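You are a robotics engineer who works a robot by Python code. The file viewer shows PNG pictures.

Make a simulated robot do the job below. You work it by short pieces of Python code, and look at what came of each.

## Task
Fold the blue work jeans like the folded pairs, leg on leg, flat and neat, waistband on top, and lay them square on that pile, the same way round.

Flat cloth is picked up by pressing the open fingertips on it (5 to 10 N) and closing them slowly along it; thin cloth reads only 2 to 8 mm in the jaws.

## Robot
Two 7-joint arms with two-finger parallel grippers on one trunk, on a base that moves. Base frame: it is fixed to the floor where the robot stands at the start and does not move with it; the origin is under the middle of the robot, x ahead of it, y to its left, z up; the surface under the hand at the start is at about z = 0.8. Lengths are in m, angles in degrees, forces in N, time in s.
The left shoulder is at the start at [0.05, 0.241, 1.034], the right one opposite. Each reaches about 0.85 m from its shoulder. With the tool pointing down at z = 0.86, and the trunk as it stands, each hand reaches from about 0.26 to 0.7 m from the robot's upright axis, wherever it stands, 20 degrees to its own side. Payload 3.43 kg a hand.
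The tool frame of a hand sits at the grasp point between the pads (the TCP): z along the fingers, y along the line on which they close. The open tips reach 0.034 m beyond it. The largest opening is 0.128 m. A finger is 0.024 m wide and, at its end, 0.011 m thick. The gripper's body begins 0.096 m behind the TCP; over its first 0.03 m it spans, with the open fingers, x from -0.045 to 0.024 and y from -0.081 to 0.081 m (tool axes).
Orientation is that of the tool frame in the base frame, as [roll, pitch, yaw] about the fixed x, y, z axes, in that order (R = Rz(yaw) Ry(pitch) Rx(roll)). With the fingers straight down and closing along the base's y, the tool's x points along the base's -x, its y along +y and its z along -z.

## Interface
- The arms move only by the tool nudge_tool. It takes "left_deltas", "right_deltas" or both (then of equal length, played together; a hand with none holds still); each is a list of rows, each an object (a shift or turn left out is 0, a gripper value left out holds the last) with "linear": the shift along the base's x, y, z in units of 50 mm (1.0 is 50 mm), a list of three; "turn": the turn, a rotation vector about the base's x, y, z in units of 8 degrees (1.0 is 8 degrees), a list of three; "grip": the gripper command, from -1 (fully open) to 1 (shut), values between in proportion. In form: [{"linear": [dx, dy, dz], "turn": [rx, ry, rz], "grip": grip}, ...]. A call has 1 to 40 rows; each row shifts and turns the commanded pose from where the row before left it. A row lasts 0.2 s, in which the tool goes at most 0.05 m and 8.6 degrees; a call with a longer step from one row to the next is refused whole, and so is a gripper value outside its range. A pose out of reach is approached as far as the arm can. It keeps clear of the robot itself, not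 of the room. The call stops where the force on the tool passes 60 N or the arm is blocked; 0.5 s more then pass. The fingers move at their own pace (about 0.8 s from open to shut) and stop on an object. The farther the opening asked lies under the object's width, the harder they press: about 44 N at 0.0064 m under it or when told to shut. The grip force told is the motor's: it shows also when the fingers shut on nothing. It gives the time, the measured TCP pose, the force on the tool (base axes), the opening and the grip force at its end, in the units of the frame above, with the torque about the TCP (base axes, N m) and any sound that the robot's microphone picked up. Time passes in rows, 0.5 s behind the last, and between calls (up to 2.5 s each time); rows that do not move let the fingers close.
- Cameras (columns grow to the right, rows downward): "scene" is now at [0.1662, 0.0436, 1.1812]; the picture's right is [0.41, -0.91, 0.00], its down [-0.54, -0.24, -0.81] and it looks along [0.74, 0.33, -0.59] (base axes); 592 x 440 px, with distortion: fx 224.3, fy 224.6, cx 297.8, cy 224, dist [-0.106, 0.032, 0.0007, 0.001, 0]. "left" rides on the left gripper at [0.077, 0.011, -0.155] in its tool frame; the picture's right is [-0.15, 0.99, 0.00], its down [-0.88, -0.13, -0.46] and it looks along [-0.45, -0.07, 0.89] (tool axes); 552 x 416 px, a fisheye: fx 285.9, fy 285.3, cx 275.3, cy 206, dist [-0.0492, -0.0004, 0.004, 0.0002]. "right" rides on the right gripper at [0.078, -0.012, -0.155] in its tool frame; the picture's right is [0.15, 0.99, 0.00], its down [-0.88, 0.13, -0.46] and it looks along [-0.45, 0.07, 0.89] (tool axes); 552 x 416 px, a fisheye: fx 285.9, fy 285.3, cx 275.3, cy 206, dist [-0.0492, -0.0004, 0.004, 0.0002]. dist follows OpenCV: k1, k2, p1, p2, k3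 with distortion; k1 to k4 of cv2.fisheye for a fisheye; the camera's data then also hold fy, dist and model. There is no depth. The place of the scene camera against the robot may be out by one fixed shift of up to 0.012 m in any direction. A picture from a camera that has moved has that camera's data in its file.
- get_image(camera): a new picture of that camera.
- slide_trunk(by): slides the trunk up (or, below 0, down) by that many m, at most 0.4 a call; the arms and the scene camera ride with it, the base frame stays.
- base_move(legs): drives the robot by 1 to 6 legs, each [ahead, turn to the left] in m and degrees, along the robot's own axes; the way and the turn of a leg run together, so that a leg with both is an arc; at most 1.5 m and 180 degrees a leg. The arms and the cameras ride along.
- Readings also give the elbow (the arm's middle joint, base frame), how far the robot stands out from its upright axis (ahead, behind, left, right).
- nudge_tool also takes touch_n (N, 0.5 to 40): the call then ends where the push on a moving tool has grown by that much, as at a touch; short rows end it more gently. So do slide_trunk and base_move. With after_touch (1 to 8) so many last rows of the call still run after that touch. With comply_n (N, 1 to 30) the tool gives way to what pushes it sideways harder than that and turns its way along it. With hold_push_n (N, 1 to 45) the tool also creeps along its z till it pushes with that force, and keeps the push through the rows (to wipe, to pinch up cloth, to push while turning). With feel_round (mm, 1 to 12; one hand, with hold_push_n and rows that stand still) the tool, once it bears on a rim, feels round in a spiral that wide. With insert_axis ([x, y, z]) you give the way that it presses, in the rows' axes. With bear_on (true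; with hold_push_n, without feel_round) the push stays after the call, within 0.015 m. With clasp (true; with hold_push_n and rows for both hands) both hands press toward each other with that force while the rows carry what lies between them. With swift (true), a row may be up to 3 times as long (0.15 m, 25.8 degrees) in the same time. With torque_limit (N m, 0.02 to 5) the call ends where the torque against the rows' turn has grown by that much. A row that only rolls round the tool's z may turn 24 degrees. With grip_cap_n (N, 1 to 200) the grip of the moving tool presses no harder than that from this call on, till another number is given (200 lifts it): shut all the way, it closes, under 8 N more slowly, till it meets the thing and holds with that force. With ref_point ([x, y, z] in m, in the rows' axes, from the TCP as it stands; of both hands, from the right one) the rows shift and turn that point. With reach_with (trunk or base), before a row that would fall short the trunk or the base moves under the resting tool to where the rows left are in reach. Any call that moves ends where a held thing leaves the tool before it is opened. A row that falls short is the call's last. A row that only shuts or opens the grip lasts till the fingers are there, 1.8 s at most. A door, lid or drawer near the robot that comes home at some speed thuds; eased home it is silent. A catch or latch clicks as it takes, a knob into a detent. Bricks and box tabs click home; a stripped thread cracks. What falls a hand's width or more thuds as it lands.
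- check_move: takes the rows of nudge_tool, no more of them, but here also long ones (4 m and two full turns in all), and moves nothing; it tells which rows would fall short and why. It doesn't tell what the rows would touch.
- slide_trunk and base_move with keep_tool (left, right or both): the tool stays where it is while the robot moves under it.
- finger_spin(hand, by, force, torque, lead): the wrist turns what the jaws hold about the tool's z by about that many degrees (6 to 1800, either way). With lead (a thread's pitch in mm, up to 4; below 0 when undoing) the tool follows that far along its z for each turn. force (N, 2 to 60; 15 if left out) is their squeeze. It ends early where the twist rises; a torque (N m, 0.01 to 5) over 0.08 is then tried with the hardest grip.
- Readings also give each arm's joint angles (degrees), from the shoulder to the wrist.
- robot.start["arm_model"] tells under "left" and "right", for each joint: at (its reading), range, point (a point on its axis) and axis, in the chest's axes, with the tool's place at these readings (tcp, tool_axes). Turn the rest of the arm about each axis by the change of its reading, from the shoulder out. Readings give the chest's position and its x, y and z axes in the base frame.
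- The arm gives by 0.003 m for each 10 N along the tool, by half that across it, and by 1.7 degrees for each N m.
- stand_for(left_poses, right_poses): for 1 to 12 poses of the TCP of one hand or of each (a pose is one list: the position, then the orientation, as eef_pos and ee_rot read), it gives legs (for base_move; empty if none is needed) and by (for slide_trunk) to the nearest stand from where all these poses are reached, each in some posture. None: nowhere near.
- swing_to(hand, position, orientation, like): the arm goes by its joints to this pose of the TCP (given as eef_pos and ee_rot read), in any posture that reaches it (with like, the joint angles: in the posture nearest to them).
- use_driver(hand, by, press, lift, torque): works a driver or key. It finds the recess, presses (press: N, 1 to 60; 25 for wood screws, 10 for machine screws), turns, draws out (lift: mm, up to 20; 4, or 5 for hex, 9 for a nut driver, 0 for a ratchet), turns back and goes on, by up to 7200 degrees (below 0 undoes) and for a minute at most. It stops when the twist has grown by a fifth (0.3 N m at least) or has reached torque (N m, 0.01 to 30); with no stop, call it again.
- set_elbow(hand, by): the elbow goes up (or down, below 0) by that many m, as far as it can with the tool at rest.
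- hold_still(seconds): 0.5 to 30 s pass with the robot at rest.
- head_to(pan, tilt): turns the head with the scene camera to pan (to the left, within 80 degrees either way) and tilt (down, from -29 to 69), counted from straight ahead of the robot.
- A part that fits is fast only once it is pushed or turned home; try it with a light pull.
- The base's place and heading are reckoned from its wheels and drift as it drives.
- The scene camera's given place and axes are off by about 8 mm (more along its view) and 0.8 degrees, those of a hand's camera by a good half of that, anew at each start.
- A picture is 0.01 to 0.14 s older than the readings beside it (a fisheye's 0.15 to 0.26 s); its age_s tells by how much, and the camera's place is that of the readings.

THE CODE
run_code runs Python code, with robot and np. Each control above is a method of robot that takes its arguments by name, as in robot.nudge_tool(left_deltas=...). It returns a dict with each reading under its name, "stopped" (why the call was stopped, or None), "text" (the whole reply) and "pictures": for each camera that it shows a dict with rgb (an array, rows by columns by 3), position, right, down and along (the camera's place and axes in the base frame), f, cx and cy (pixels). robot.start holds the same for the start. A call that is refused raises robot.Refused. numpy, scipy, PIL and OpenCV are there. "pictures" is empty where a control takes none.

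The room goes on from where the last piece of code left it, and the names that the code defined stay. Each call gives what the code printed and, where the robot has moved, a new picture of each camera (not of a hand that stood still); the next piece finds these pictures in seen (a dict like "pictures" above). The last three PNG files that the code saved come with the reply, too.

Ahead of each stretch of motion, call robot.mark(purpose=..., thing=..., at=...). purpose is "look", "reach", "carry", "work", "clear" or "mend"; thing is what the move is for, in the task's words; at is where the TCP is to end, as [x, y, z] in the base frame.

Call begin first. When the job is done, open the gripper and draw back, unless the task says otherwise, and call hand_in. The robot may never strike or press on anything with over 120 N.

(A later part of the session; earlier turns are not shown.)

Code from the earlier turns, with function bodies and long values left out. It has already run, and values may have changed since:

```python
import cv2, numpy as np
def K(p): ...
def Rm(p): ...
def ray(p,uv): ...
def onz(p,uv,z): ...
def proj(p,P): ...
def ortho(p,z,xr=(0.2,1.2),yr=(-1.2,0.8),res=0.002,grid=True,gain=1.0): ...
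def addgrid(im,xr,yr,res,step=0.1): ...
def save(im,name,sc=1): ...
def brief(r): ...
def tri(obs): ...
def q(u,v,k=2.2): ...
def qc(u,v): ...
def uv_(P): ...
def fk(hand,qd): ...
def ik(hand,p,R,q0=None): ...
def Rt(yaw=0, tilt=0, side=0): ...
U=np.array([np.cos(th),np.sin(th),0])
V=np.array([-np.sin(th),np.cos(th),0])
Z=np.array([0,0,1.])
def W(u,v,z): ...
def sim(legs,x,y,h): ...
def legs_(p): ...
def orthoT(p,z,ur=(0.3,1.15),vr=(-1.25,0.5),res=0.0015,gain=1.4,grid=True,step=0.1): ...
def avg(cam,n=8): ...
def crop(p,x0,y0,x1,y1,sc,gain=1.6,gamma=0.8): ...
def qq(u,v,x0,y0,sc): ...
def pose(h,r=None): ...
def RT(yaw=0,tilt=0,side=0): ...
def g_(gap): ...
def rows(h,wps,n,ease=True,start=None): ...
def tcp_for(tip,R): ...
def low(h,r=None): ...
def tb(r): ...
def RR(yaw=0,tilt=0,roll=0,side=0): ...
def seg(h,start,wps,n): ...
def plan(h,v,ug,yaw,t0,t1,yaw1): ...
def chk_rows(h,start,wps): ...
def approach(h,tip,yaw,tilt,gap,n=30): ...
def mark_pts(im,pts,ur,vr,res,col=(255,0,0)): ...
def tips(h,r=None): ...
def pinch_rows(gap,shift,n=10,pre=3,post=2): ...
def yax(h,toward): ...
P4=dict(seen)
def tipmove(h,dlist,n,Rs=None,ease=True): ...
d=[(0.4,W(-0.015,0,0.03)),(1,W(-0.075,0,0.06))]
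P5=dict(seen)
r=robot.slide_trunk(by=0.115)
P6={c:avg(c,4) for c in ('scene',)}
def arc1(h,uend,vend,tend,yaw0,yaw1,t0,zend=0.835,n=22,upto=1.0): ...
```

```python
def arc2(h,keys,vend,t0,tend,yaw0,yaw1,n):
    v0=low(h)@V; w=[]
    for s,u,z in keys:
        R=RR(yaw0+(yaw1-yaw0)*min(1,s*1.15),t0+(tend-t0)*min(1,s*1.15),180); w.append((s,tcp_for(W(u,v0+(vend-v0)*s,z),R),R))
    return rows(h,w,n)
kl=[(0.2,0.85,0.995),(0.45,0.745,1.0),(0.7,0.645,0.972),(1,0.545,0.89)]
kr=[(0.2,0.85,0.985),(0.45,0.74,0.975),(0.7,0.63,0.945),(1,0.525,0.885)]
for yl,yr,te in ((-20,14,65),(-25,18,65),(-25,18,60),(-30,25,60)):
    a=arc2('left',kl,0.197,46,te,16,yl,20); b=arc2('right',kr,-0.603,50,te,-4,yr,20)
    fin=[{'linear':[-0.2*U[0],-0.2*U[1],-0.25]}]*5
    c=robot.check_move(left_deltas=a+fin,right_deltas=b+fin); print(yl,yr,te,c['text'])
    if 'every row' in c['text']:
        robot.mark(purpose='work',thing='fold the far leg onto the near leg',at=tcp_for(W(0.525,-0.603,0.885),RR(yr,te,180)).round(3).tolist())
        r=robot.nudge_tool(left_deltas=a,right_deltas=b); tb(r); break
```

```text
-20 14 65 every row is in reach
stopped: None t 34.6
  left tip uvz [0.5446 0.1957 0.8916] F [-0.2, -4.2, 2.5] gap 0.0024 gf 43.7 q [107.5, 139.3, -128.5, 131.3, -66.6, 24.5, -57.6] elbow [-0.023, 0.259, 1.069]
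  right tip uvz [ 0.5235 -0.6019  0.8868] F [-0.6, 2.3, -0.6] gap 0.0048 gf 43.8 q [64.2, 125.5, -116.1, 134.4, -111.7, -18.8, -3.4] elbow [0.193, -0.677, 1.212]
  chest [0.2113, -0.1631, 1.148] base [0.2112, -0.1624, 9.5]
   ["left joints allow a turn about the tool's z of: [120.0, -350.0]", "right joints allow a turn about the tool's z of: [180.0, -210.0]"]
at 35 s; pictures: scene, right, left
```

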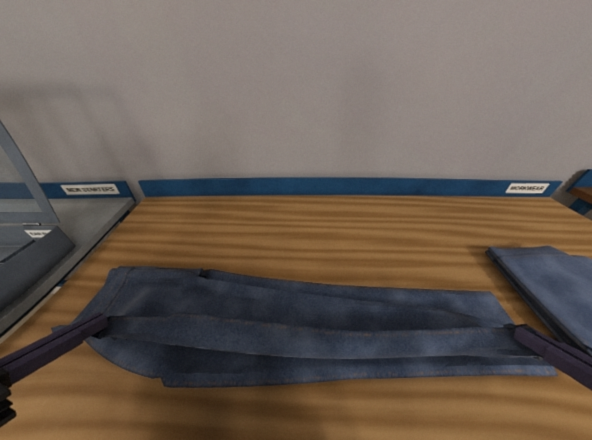

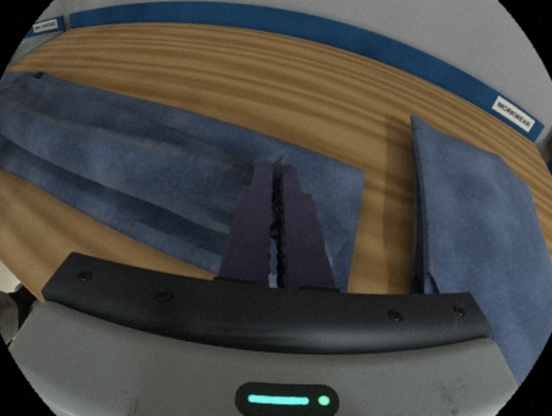

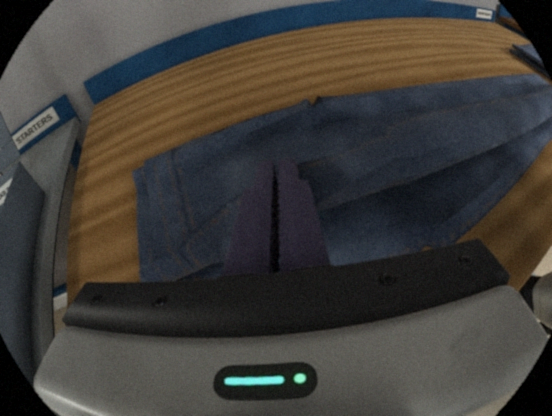

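```python
P7={c:avg(c,8) for c in ('scene','left','right')}
def enh(p,x0,y0,x1,y1,sc,lo=20,hi=130):
    im=p['rgb'][y0:y1,x0:x1].astype(np.float32)
    im=cv2.resize(im,None,fx=sc,fy=sc,interpolation=cv2.INTER_CUBIC)
    return (np.clip((im-lo)/(hi-lo),0,1)*255).astype(np.uint8)
save(np.vstack([enh(P7['scene'],20,240,320,410,4.5),enh(P7['scene'],280,240,580,410,4.5)]),'c.png')
save(enh(P7['left'],100,60,552,300,3),'l.png'); save(enh(P7['right'],0,50,450,300,3,30,160),'r.png')
```

```text
at 36 s; pictures: c.png, l.png, r.png
```

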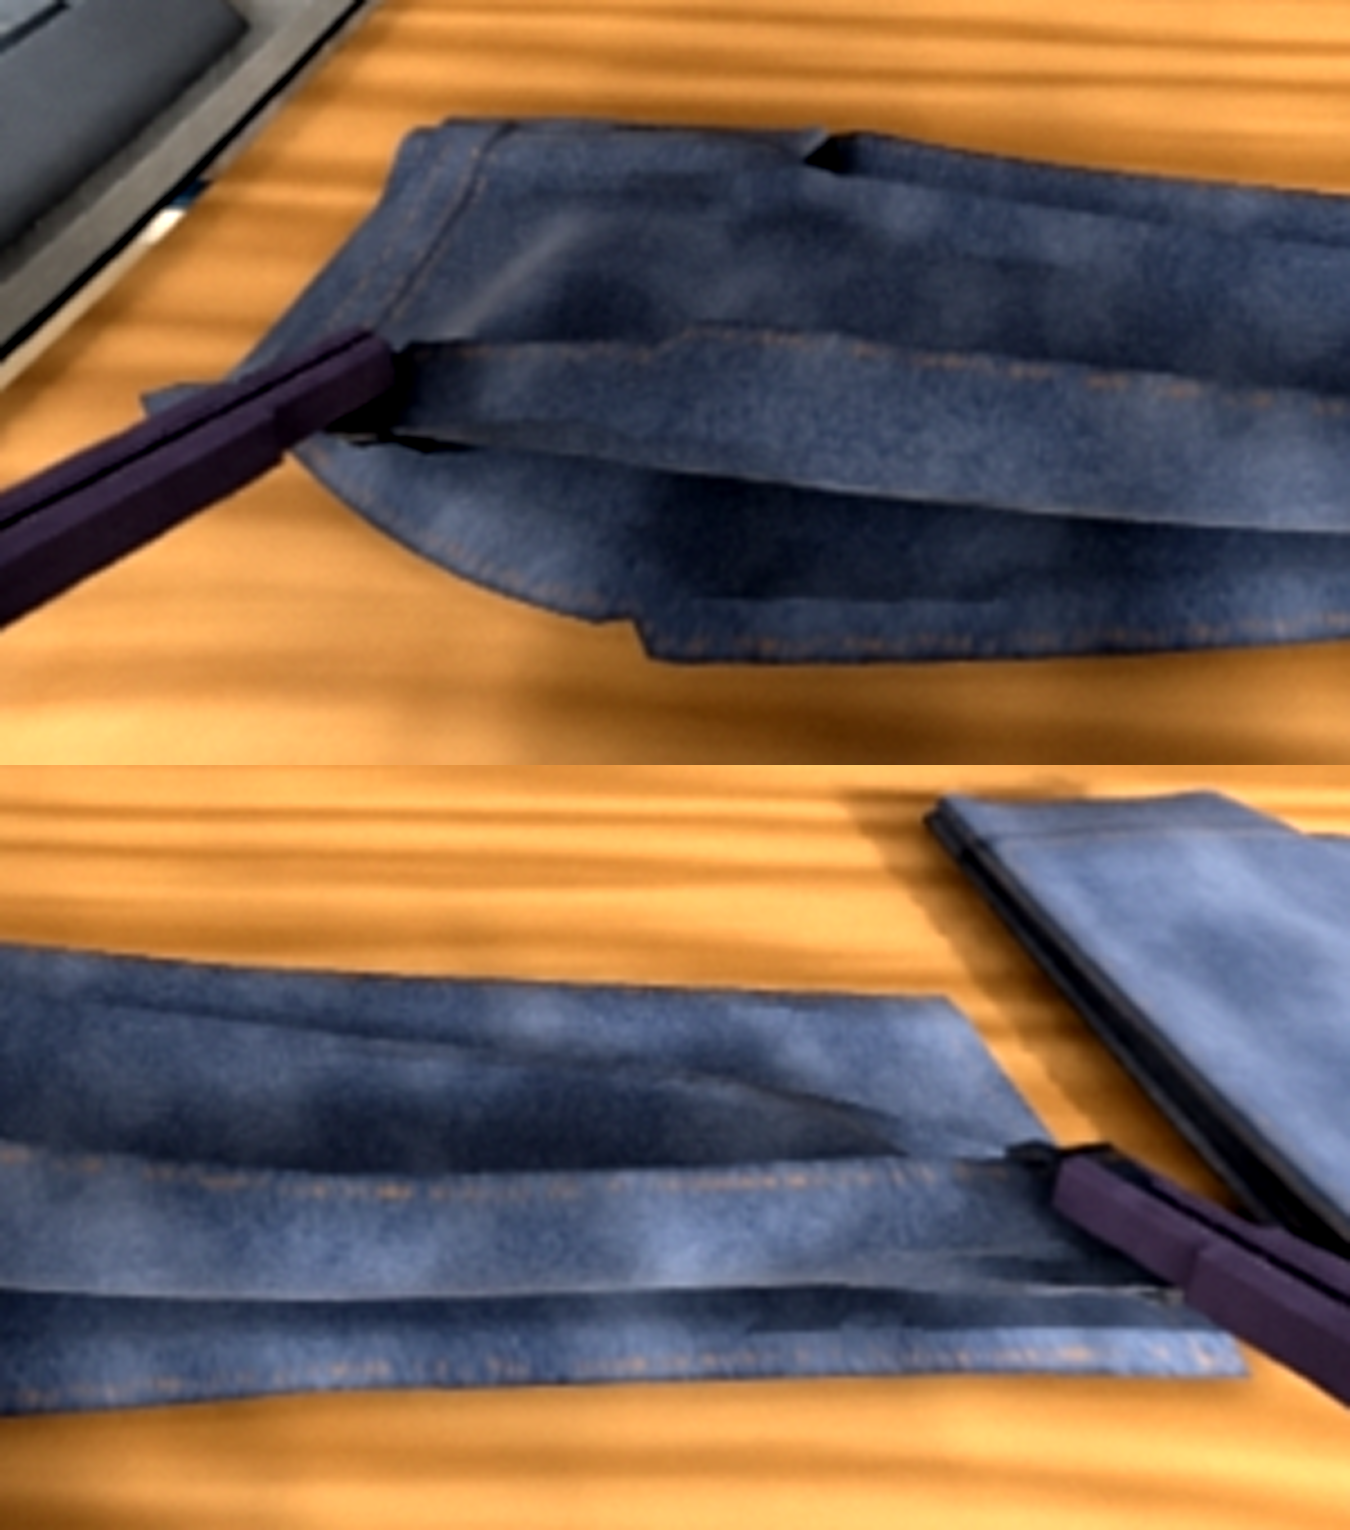

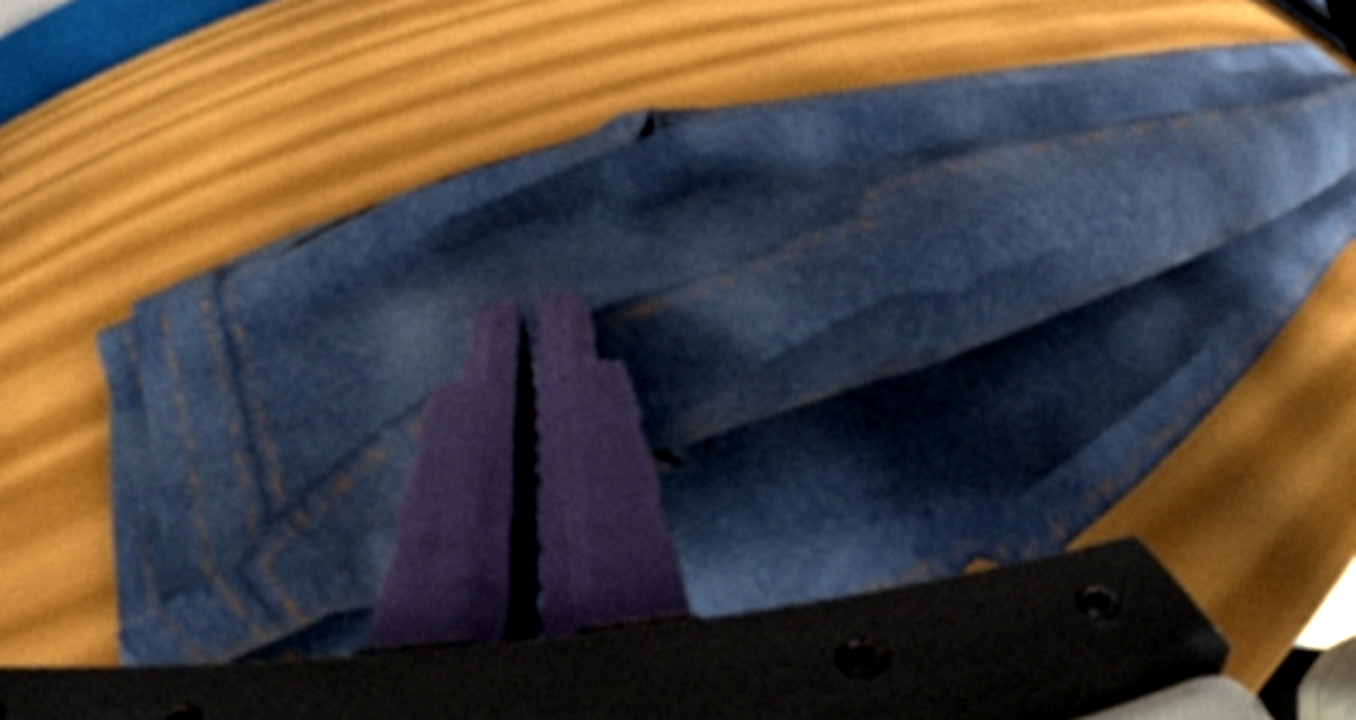

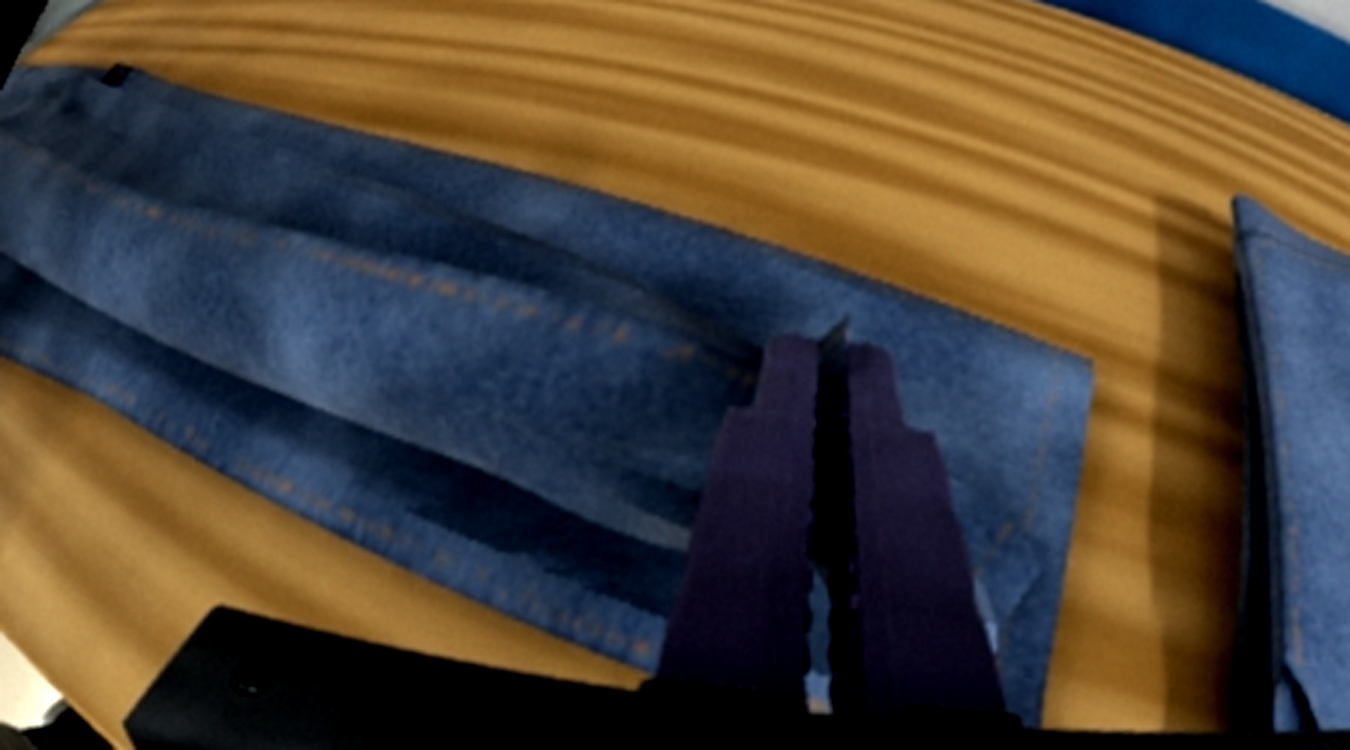

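```python
S=P7['scene']
def s2(u,v): return qq(u,v-765,280,240,4.5)
def s1(u,v): return qq(u,v,20,240,4.5)
print('top inseam',uv_(onz(S,[s1(850,172),s1(1100,210),s2(100,1005),s2(400,1045),s2(680,1070),s2(800,1110),s2(900,1150)],0.812)).tolist())
print('low inseam',uv_(onz(S,[s1(850,132),s1(1100,168),s2(100,955),s2(400,975),s2(680,990),s2(945,997)],0.806)).tolist())
print('fold',uv_(onz(S,[s1(410,130),s1(445,120),s1(820,128)],0.815)).tolist())
print('low outseam',uv_(onz(S,[s1(145,412),s1(650,658),s2(100,1412),s2(600,1385),s2(1245,1375)],0.803)).tolist())
print('hem bits',uv_(onz(P7['right'],[qq(*a,0,50,3) for a in [(1000,540),(1040,540),(985,630),(1090,362),(1045,700),(700,340),(500,230)]],0.81)).tolist())
print('left bits',uv_(onz(P7['left'],[qq(*a,100,60,3) for a in [(100,335),(135,303),(160,600),(122,640),(650,112)]],0.812)).tolist())
print('flap edge notch',tri([(S,s1(690,332)),(P7['left'],qq(872,192,100,60,3))]))
save(np.vstack([orthoT(P7['left'],0.81,vr=(-0.3,0.45),ur=(0.42,0.82),res=0.0007,gain=2.4,step=0.05),orthoT(P7['right'],0.81,vr=(-0.85,-0.1),ur=(0.42,0.82),res=0.0007,gain=2,step=0.05)]),'o1.png')
```

```text
top inseam [[0.701, 0.036, 0.812], [0.677, -0.113, 0.812], [0.659, -0.207, 0.812], [0.632, -0.365, 0.812], [0.613, -0.511, 0.812], [0.588, -0.565, 0.812], [0.565, -0.606, 0.812]]
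low inseam [[0.735, 0.048, 0.806], [0.71, -0.109, 0.806], [0.695, -0.208, 0.806], [0.68, -0.377, 0.806], [0.665, -0.537, 0.806], [0.655, -0.695, 0.806]]
fold [[0.723, 0.329, 0.815], [0.731, 0.31, 0.815], [0.731, 0.063, 0.815]]
low outseam [[0.553, 0.364, 0.803], [0.457, 0.056, 0.803], [0.467, -0.204, 0.803], [0.472, -0.418, 0.803], [0.472, -0.701, 0.803]]
hem bits [[0.559, -0.662, 0.81], [0.565, -0.676, 0.81], [0.524, -0.664, 0.81], [0.663, -0.685, 0.81], [0.506, -0.688, 0.81], [0.605, -0.536, 0.81], [0.635, -0.423, 0.81]]
left bits [[0.745, 0.343, 0.812], [0.757, 0.323, 0.812], [0.585, 0.33, 0.812], [0.576, 0.347, 0.812], [0.751, 0.047, 0.812]]
flap edge notch (array([0.5547, 0.1535, 0.8726]), [0.0047, 0.0047])
at 36 s; pictures: o1.png
```

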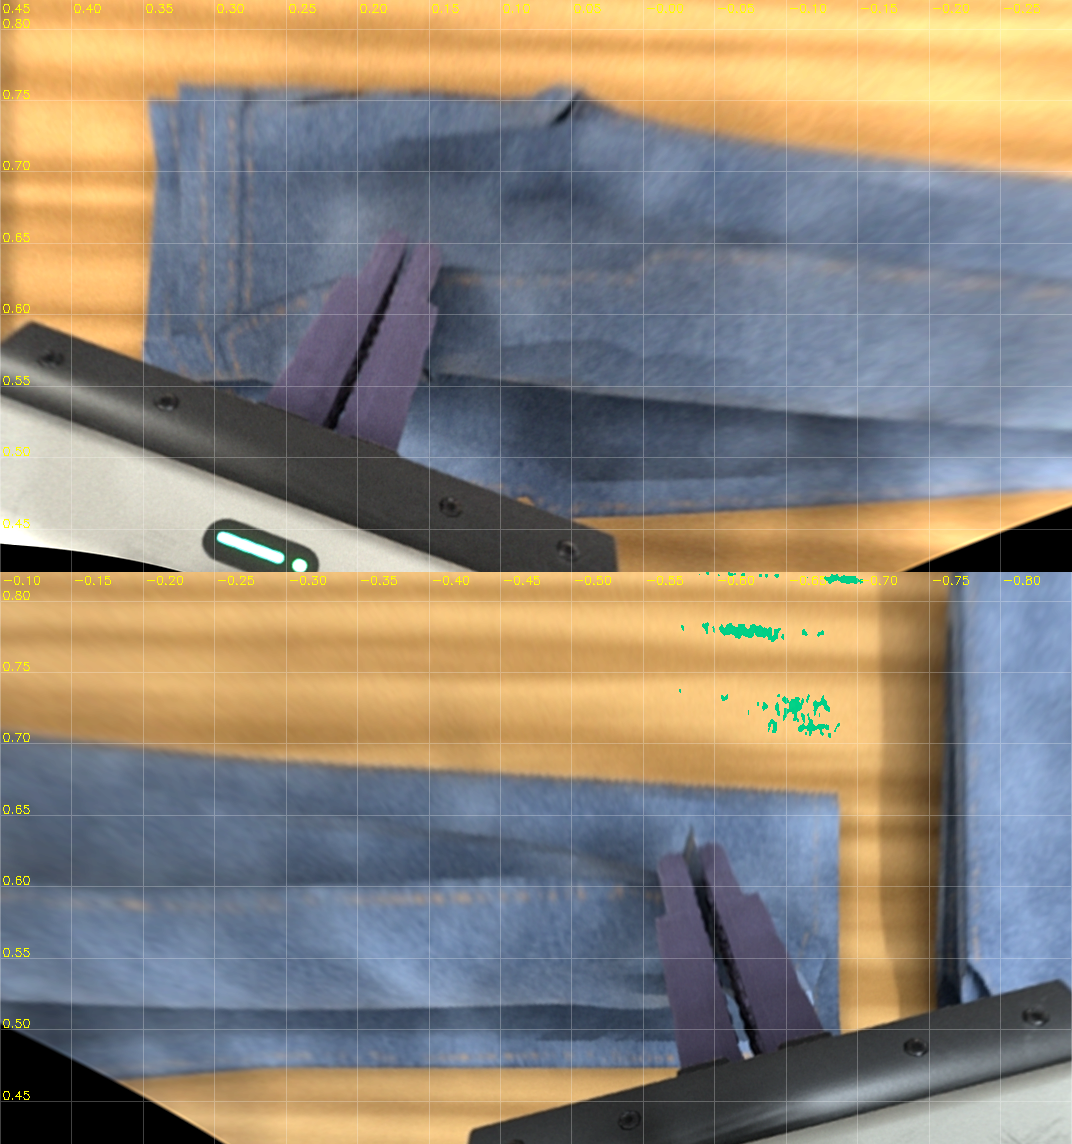

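```python
def tippath(h,keys,n,ease=True):
    w=[]
    for k in keys:
        R=k[4] if len(k)>4 and k[4] is not None else (w[-1][2] if w else pose(h)[1])
        w.append((k[0],tcp_for(W(*k[1:4]),R),R,k[5] if len(k)>5 else None))
    return rows(h,w,n,ease)
RL1=RR(-15,70,180); RR1=RR(8,72,180)
kl=[(0.35,0.61,0.197,0.965,RL1),(0.7,0.68,0.197,0.98),(1,0.63,0.197,0.935)]
kr=[(0.35,0.61,-0.603,0.975,RR1),(0.7,0.745,-0.601,0.975),(1,0.685,-0.602,0.915)]
a=tippath('left',kl,17); b=tippath('right',kr,17)
c=robot.check_move(left_deltas=a,right_deltas=b); print(c['text'])
if 'every row' in c['text']:
    robot.mark(purpose='mend',thing='line up the top leg on the lower leg',at=tcp_for(W(*kr[-1][1:4]),RR1).round(3).tolist())
    r=robot.nudge_tool(left_deltas=a,right_deltas=b); tb(r)
```

```text
every row is in reach
stopped: None t 39.4
  left tip uvz [0.6301 0.1973 0.9354] F [0.8, -4.3, 0.7] gap 0.0024 gf 44.3 q [60.5, 112.1, -96.1, 130.5, -74.6, -13.9, -27.3] elbow [0.087, 0.359, 1.193]
  right tip uvz [ 0.6854 -0.6025  0.9149] F [0.2, 3.0, 0.0] gap 0.0048 gf 43.8 q [32.8, 99.8, -71.2, 124.1, -51.4, -26.6, -44.0] elbow [0.338, -0.699, 1.179]
  chest [0.2112, -0.1632, 1.1469] base [0.2112, -0.1624, 9.5]
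   ["left joints allow a turn about the tool's z of: [150.0, -360.0]", "right joints allow a turn about the tool's z of: [270.0, -130.0]"]
at 40 s; pictures: scene, right, left
```

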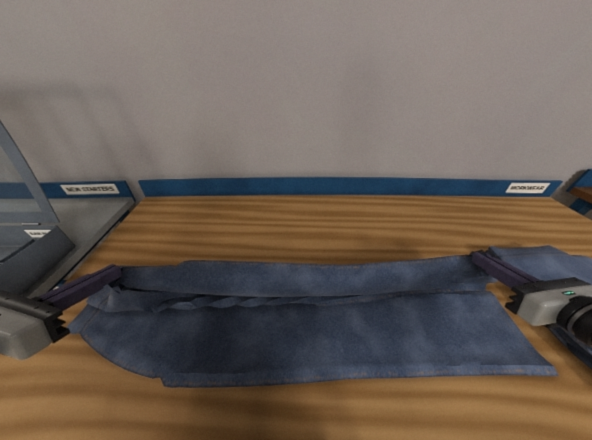

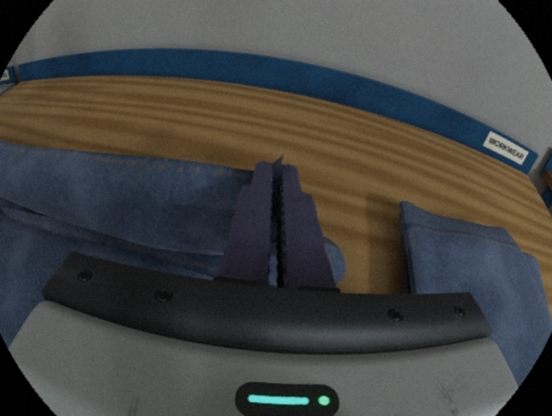

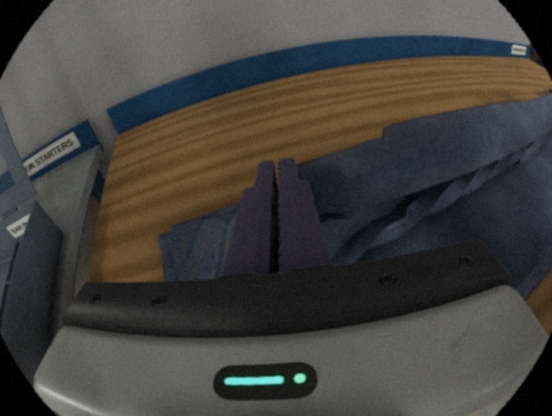

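```python
P8={c:avg(c,8) for c in ('scene','left','right')}
save(np.vstack([enh(P8['scene'],20,240,320,400,4.5),enh(P8['scene'],280,240,580,400,4.5)]),'c.png')
save(enh(P8['left'],100,90,552,320,3),'l.png'); save(enh(P8['right'],0,120,450,310,3,20,130),'r.png')
```

```text
at 40 s; pictures: c.png, l.png, r.png
```

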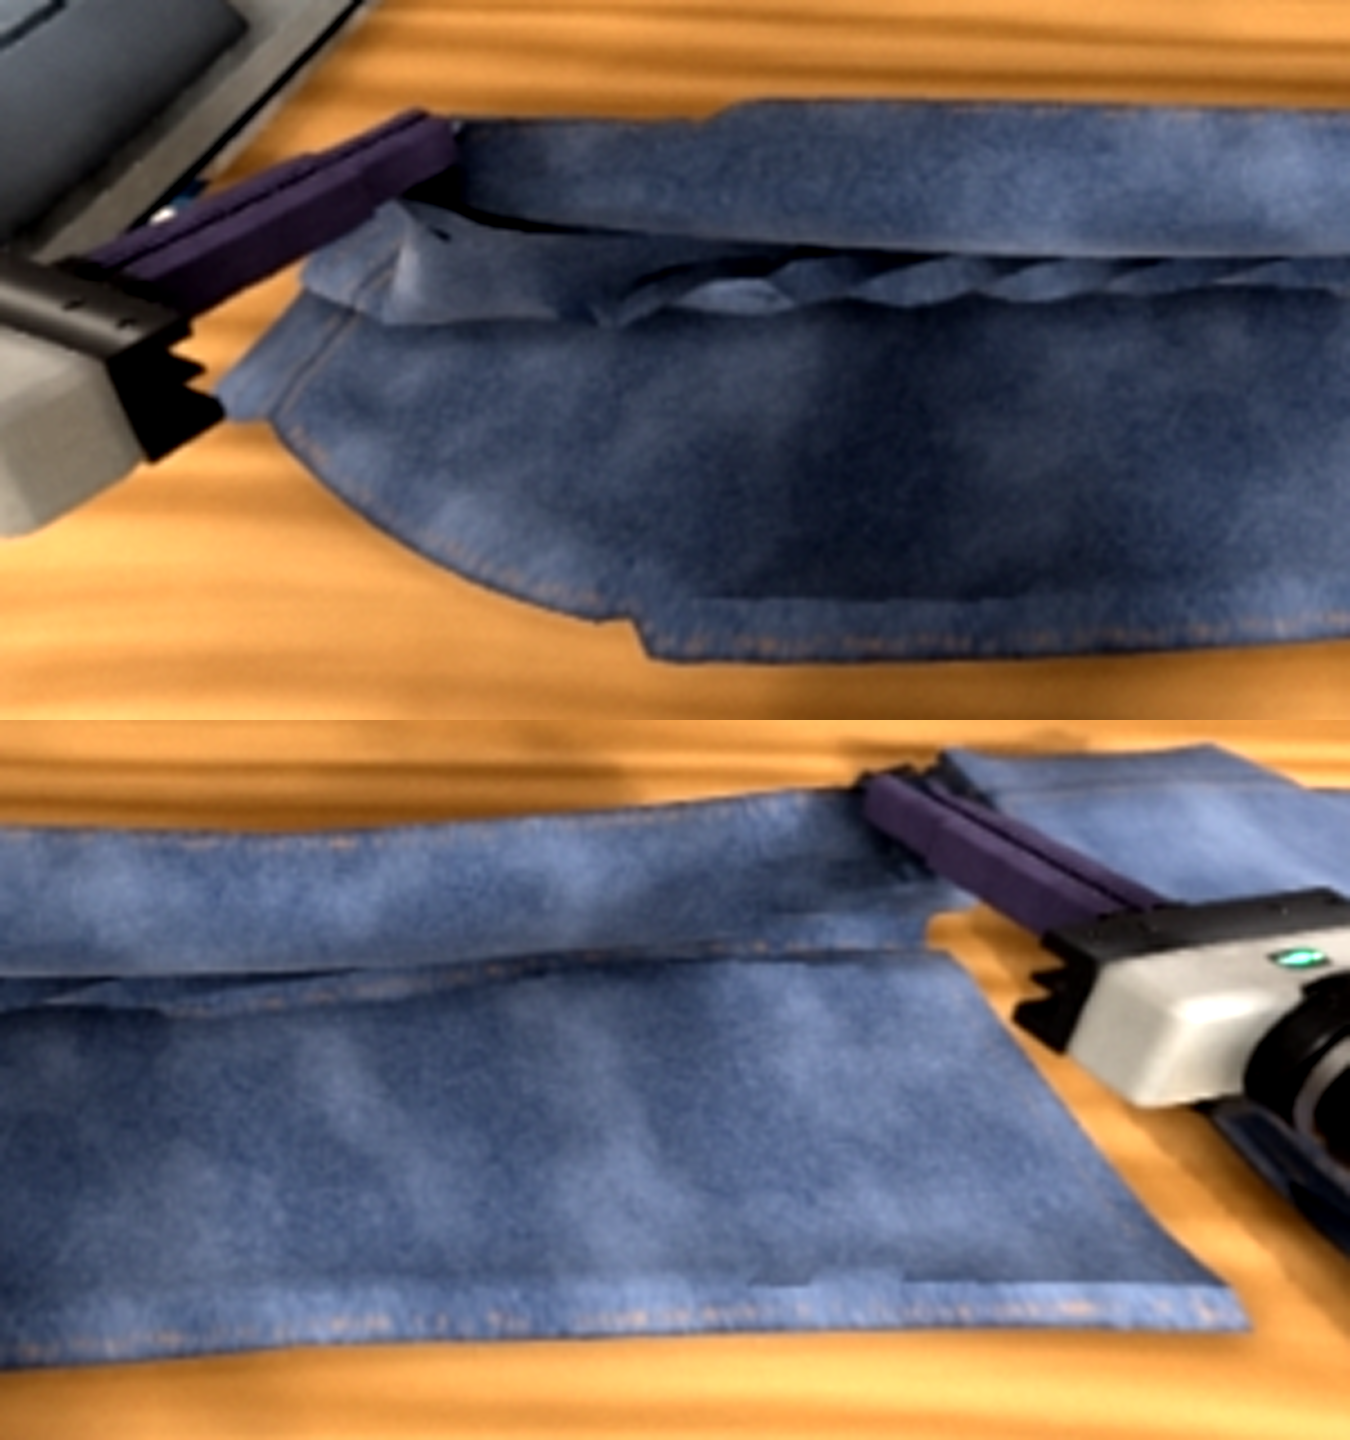

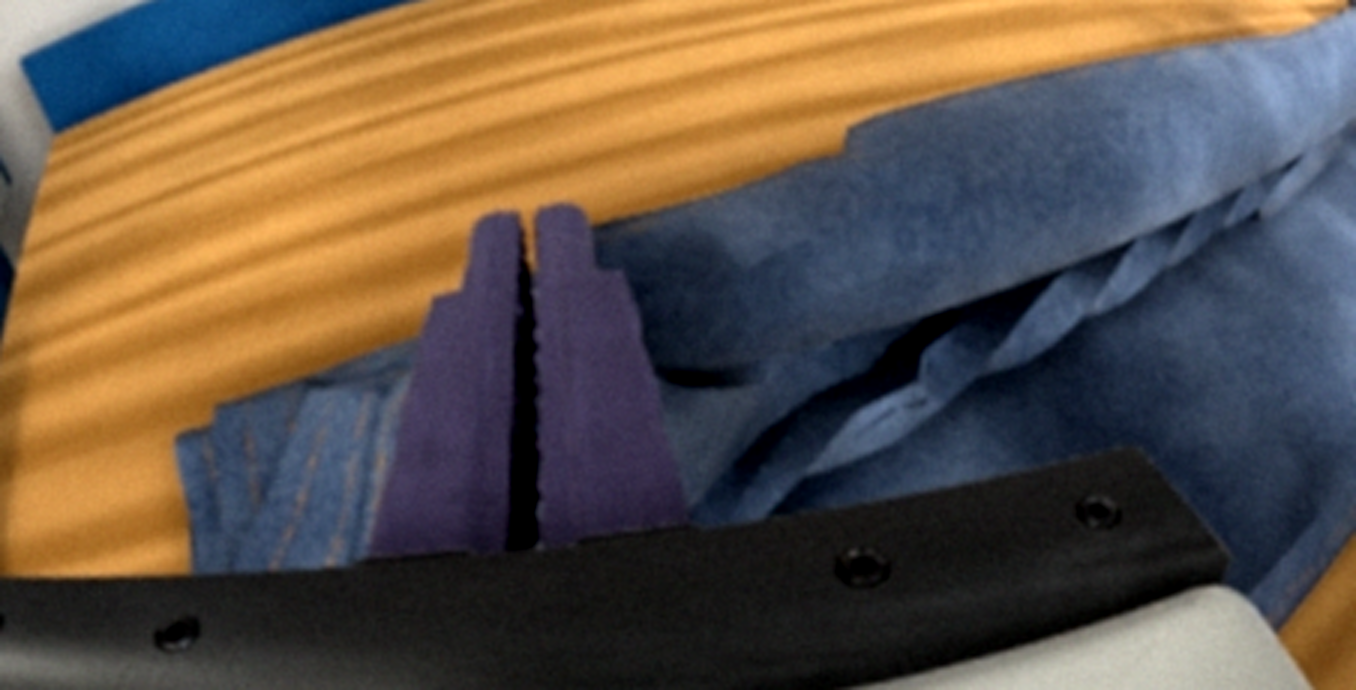

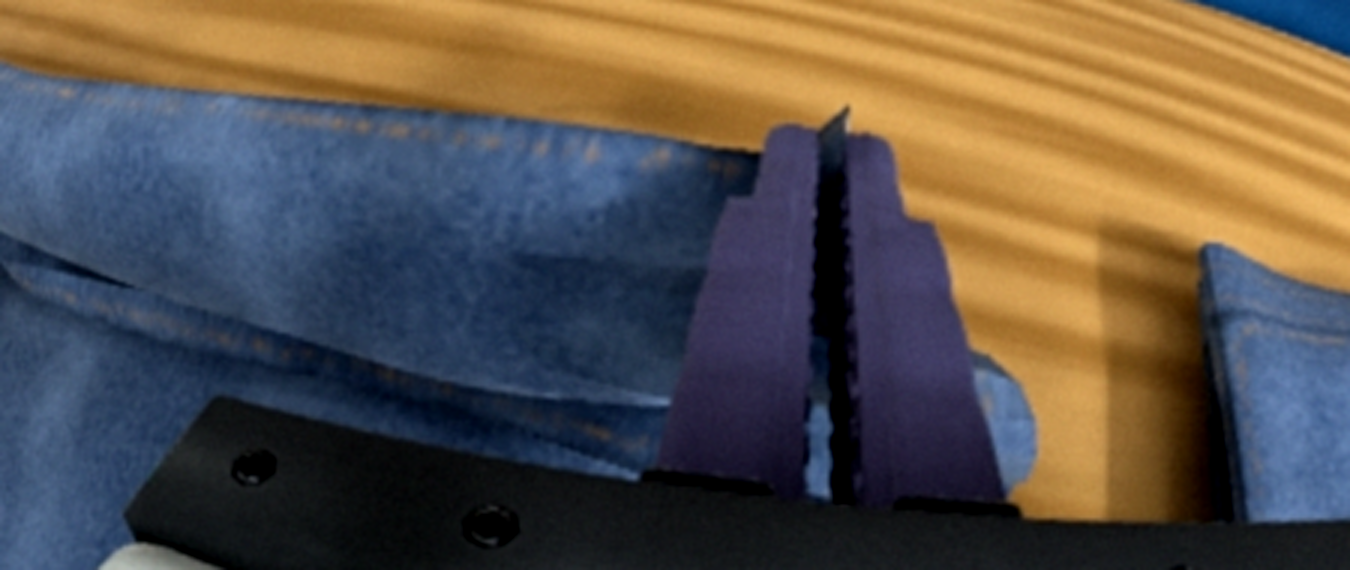

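```python
RL2=RR(-18,72,180); RR2=RR(10,75,180)
kl=[(0.35,0.665,0.197,0.995,RL2),(0.68,0.615,0.197,0.975),(1,0.57,0.197,0.92)]
kr=[(0.35,0.735,-0.602,0.99,RR2),(0.68,0.675,-0.603,0.955),(1,0.61,-0.603,0.905)]
a=tippath('left',kl,14); b=tippath('right',kr,14)
c=robot.check_move(left_deltas=a,right_deltas=b); print(c['text'])
def look(n=6,cams=('scene','left','right')):
    return {c:avg(c,n) for c in cams}
if 'every row' in c['text']:
    robot.mark(purpose='work',thing='lay the top leg on the lower leg',at=tcp_for(W(*kr[-1][1:4]),RR2).round(3).tolist())
    r=robot.nudge_tool(left_deltas=a,right_deltas=b); tb(r)
    P9=look()
    save(np.vstack([enh(P9['scene'],20,240,320,400,4.5),enh(P9['scene'],280,240,580,400,4.5)]),'c.png')
    save(enh(P9['left'],100,70,552,320,3),'l.png'); save(enh(P9['right'],0,80,450,310,3,20,130),'r.png')
```

```text
every row is in reach
stopped: None t 43.2
  left tip uvz [0.5706 0.1978 0.92  ] F [1.2, -5.5, 1.0] gap 0.0024 gf 43.6 q [111.4, 138.5, -130.4, 131.1, -61.4, 19.7, -61.4] elbow [-0.015, 0.263, 1.053]
  right tip uvz [ 0.6101 -0.6029  0.9058] F [-0.7, 3.2, -0.3] gap 0.0048 gf 43.7 q [38.9, 107.7, -92.4, 129.3, -78.8, -38.3, -25.1] elbow [0.303, -0.698, 1.204]
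  chest [0.2113, -0.1631, 1.1463] base [0.2112, -0.1624, 9.5]
   ["left joints allow a turn about the tool's z of: [120.0, -350.0]", "right joints allow a turn about the tool's z of: [200.0, -140.0]"]
at 45 s; pictures: scene, right, left, c.png, l.png, r.png
```

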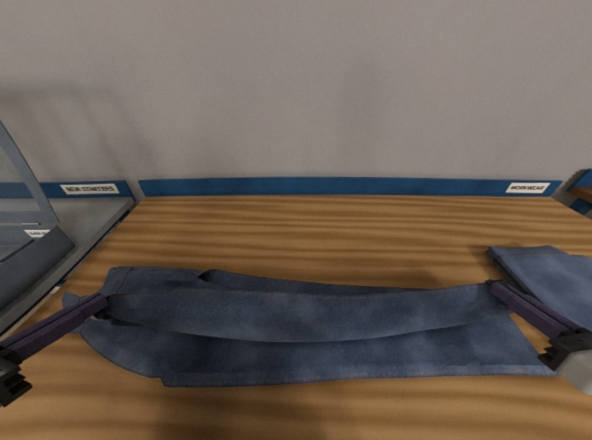

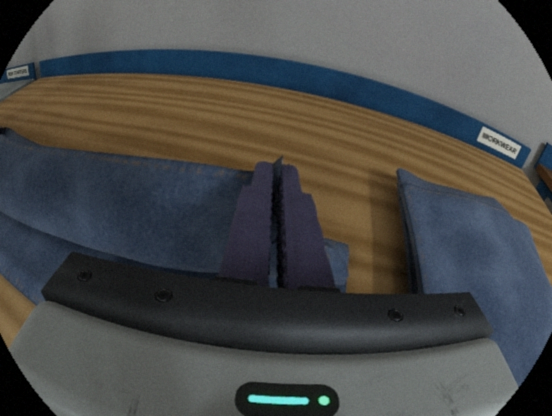

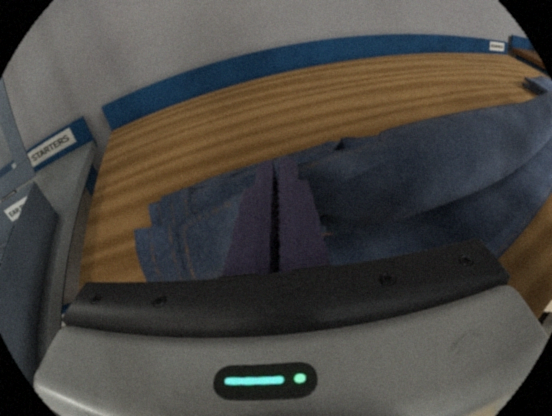

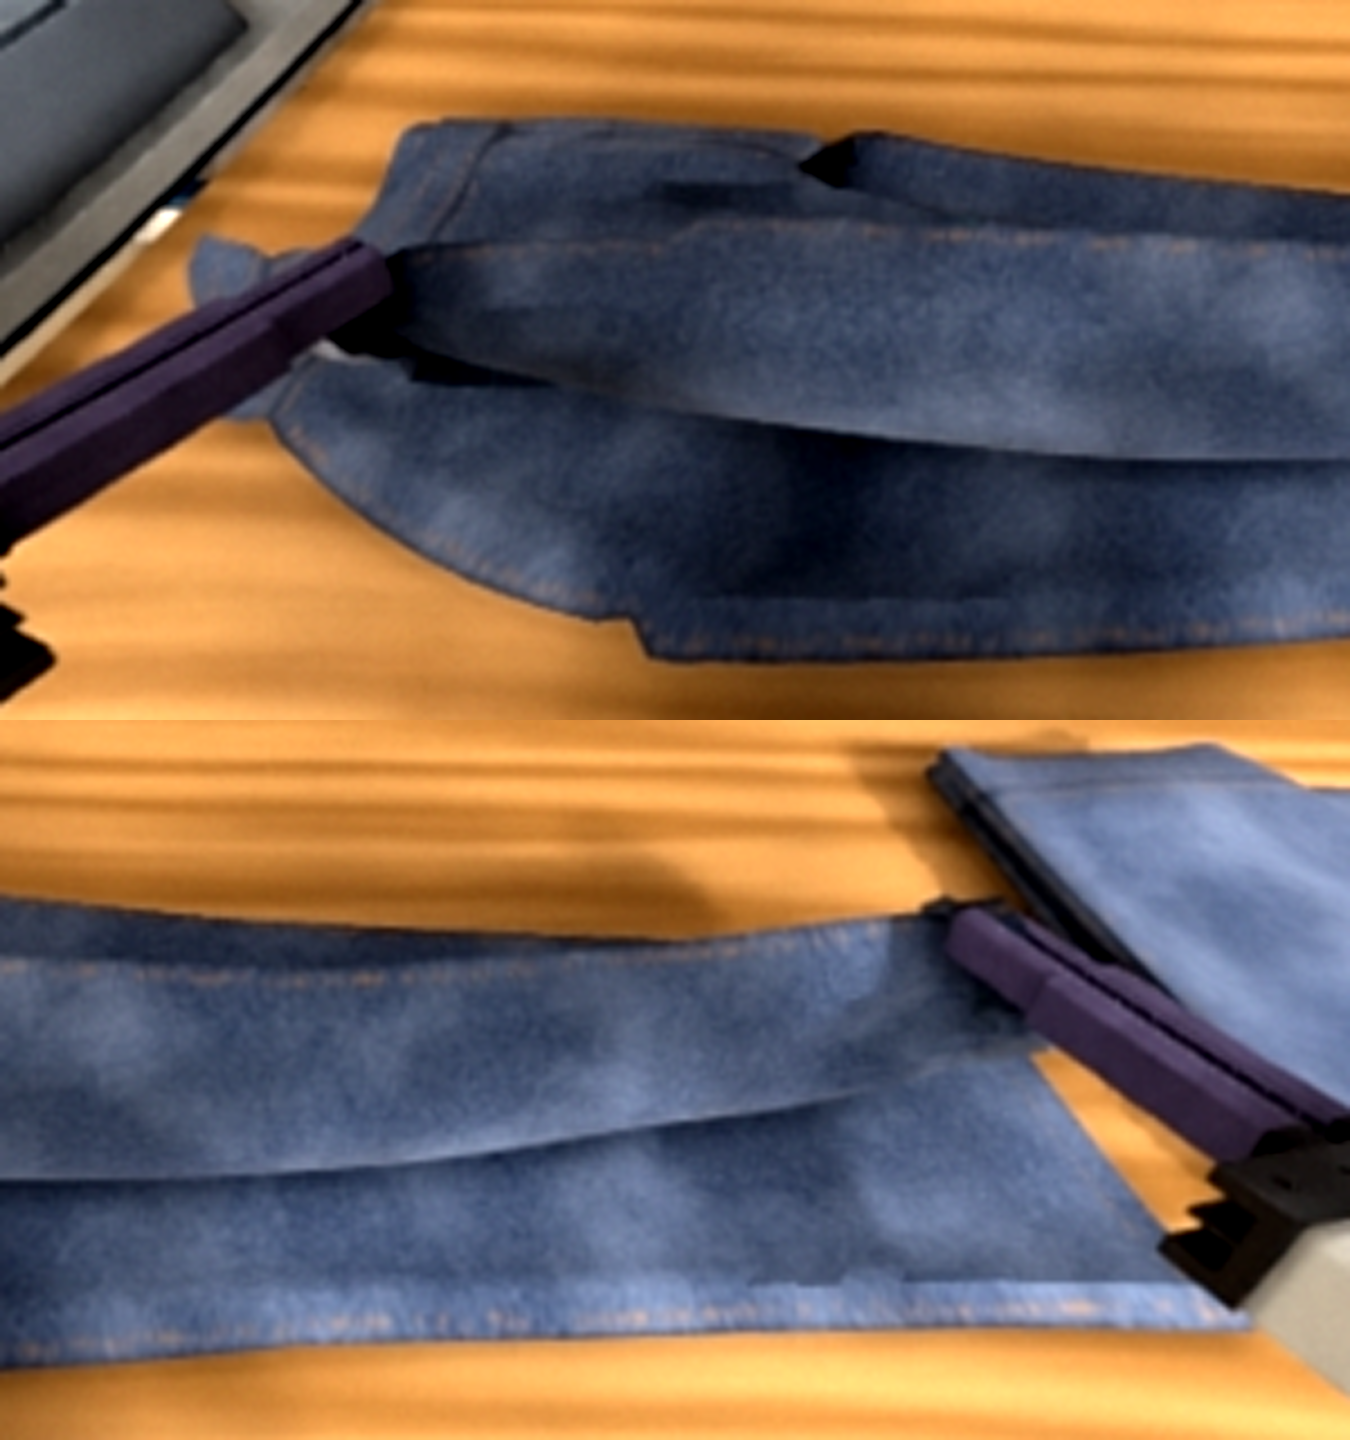

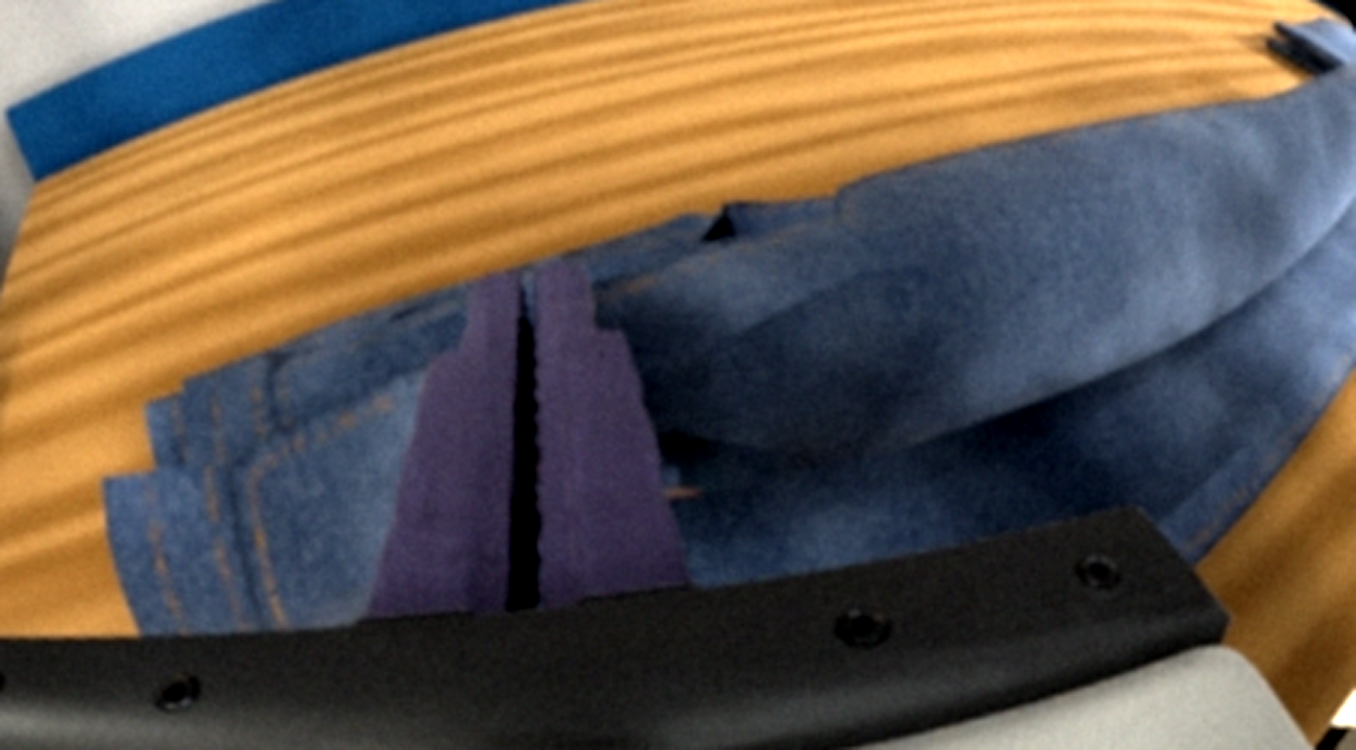

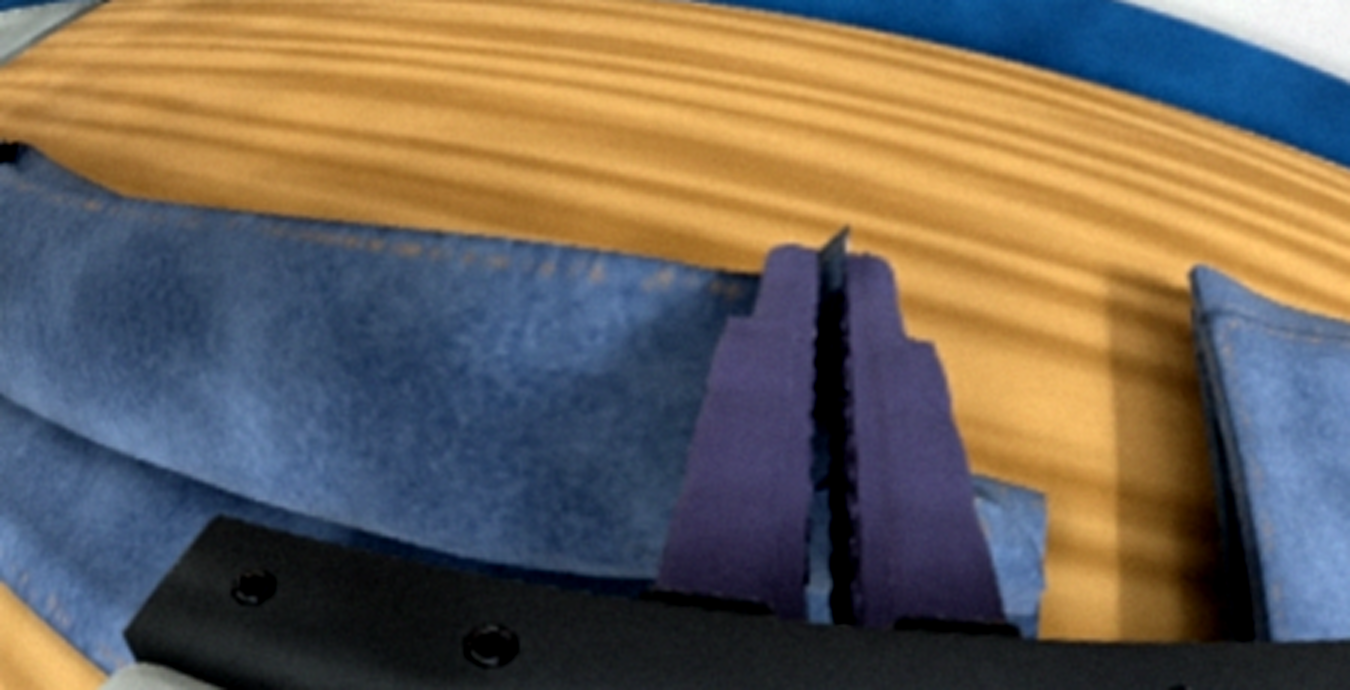

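```python
kl=[(0.25,0.66,0.197,0.995),(0.5,0.785,0.197,1.025),(0.68,0.725,0.197,0.985),(0.85,0.655,0.197,0.945),(1,0.61,0.197,0.91)]
kr=[(0.25,0.69,-0.603,0.985),(0.5,0.805,-0.603,1.0),(0.68,0.74,-0.603,0.957),(0.85,0.665,-0.603,0.915),(1,0.618,-0.603,0.887)]
a=tippath('left',kl,22); b=tippath('right',kr,22)
c=robot.check_move(left_deltas=a,right_deltas=b); print(c['text'])
if 'every row' in c['text']:
    robot.mark(purpose='mend',thing='line up the top leg on the lower leg',at=tcp_for(W(*kr[-1][1:4]),RR2).round(3).tolist())
    r=robot.nudge_tool(left_deltas=a,right_deltas=b); tb(r)
    P9=look()
    save(np.vstack([enh(P9['scene'],20,240,320,400,4.5),enh(P9['scene'],280,240,580,400,4.5)]),'c.png')
    save(enh(P9['left'],100,70,552,320,3),'l.png'); save(enh(P9['right'],0,80,450,310,3,20,130),'r.png')
```

```text
every row is in reach
stopped: None t 50.0
  left tip uvz [0.6101 0.1973 0.9095] F [-1.7, -3.2, 0.6] gap 0.0024 gf 43.8 q [26.5, 110.9, -79.4, 126.9, -92.1, -34.5, -10.0] elbow [0.134, 0.369, 1.231]
  right tip uvz [ 0.6184 -0.6031  0.8873] F [0.8, 2.0, -0.5] gap 0.0048 gf 44.1 q [13.3, 104.4, -72.0, 126.1, -76.9, -45.8, -24.2] elbow [0.343, -0.695, 1.205]
  chest [0.2113, -0.1631, 1.1469] base [0.2112, -0.1624, 9.5]
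   ["left joints allow a turn about the tool's z of: [160.0, -180.0]", "right joints allow a turn about the tool's z of: [190.0, -150.0]"]
at 51 s; pictures: scene, right, left, c.png, l.png, r.png
```

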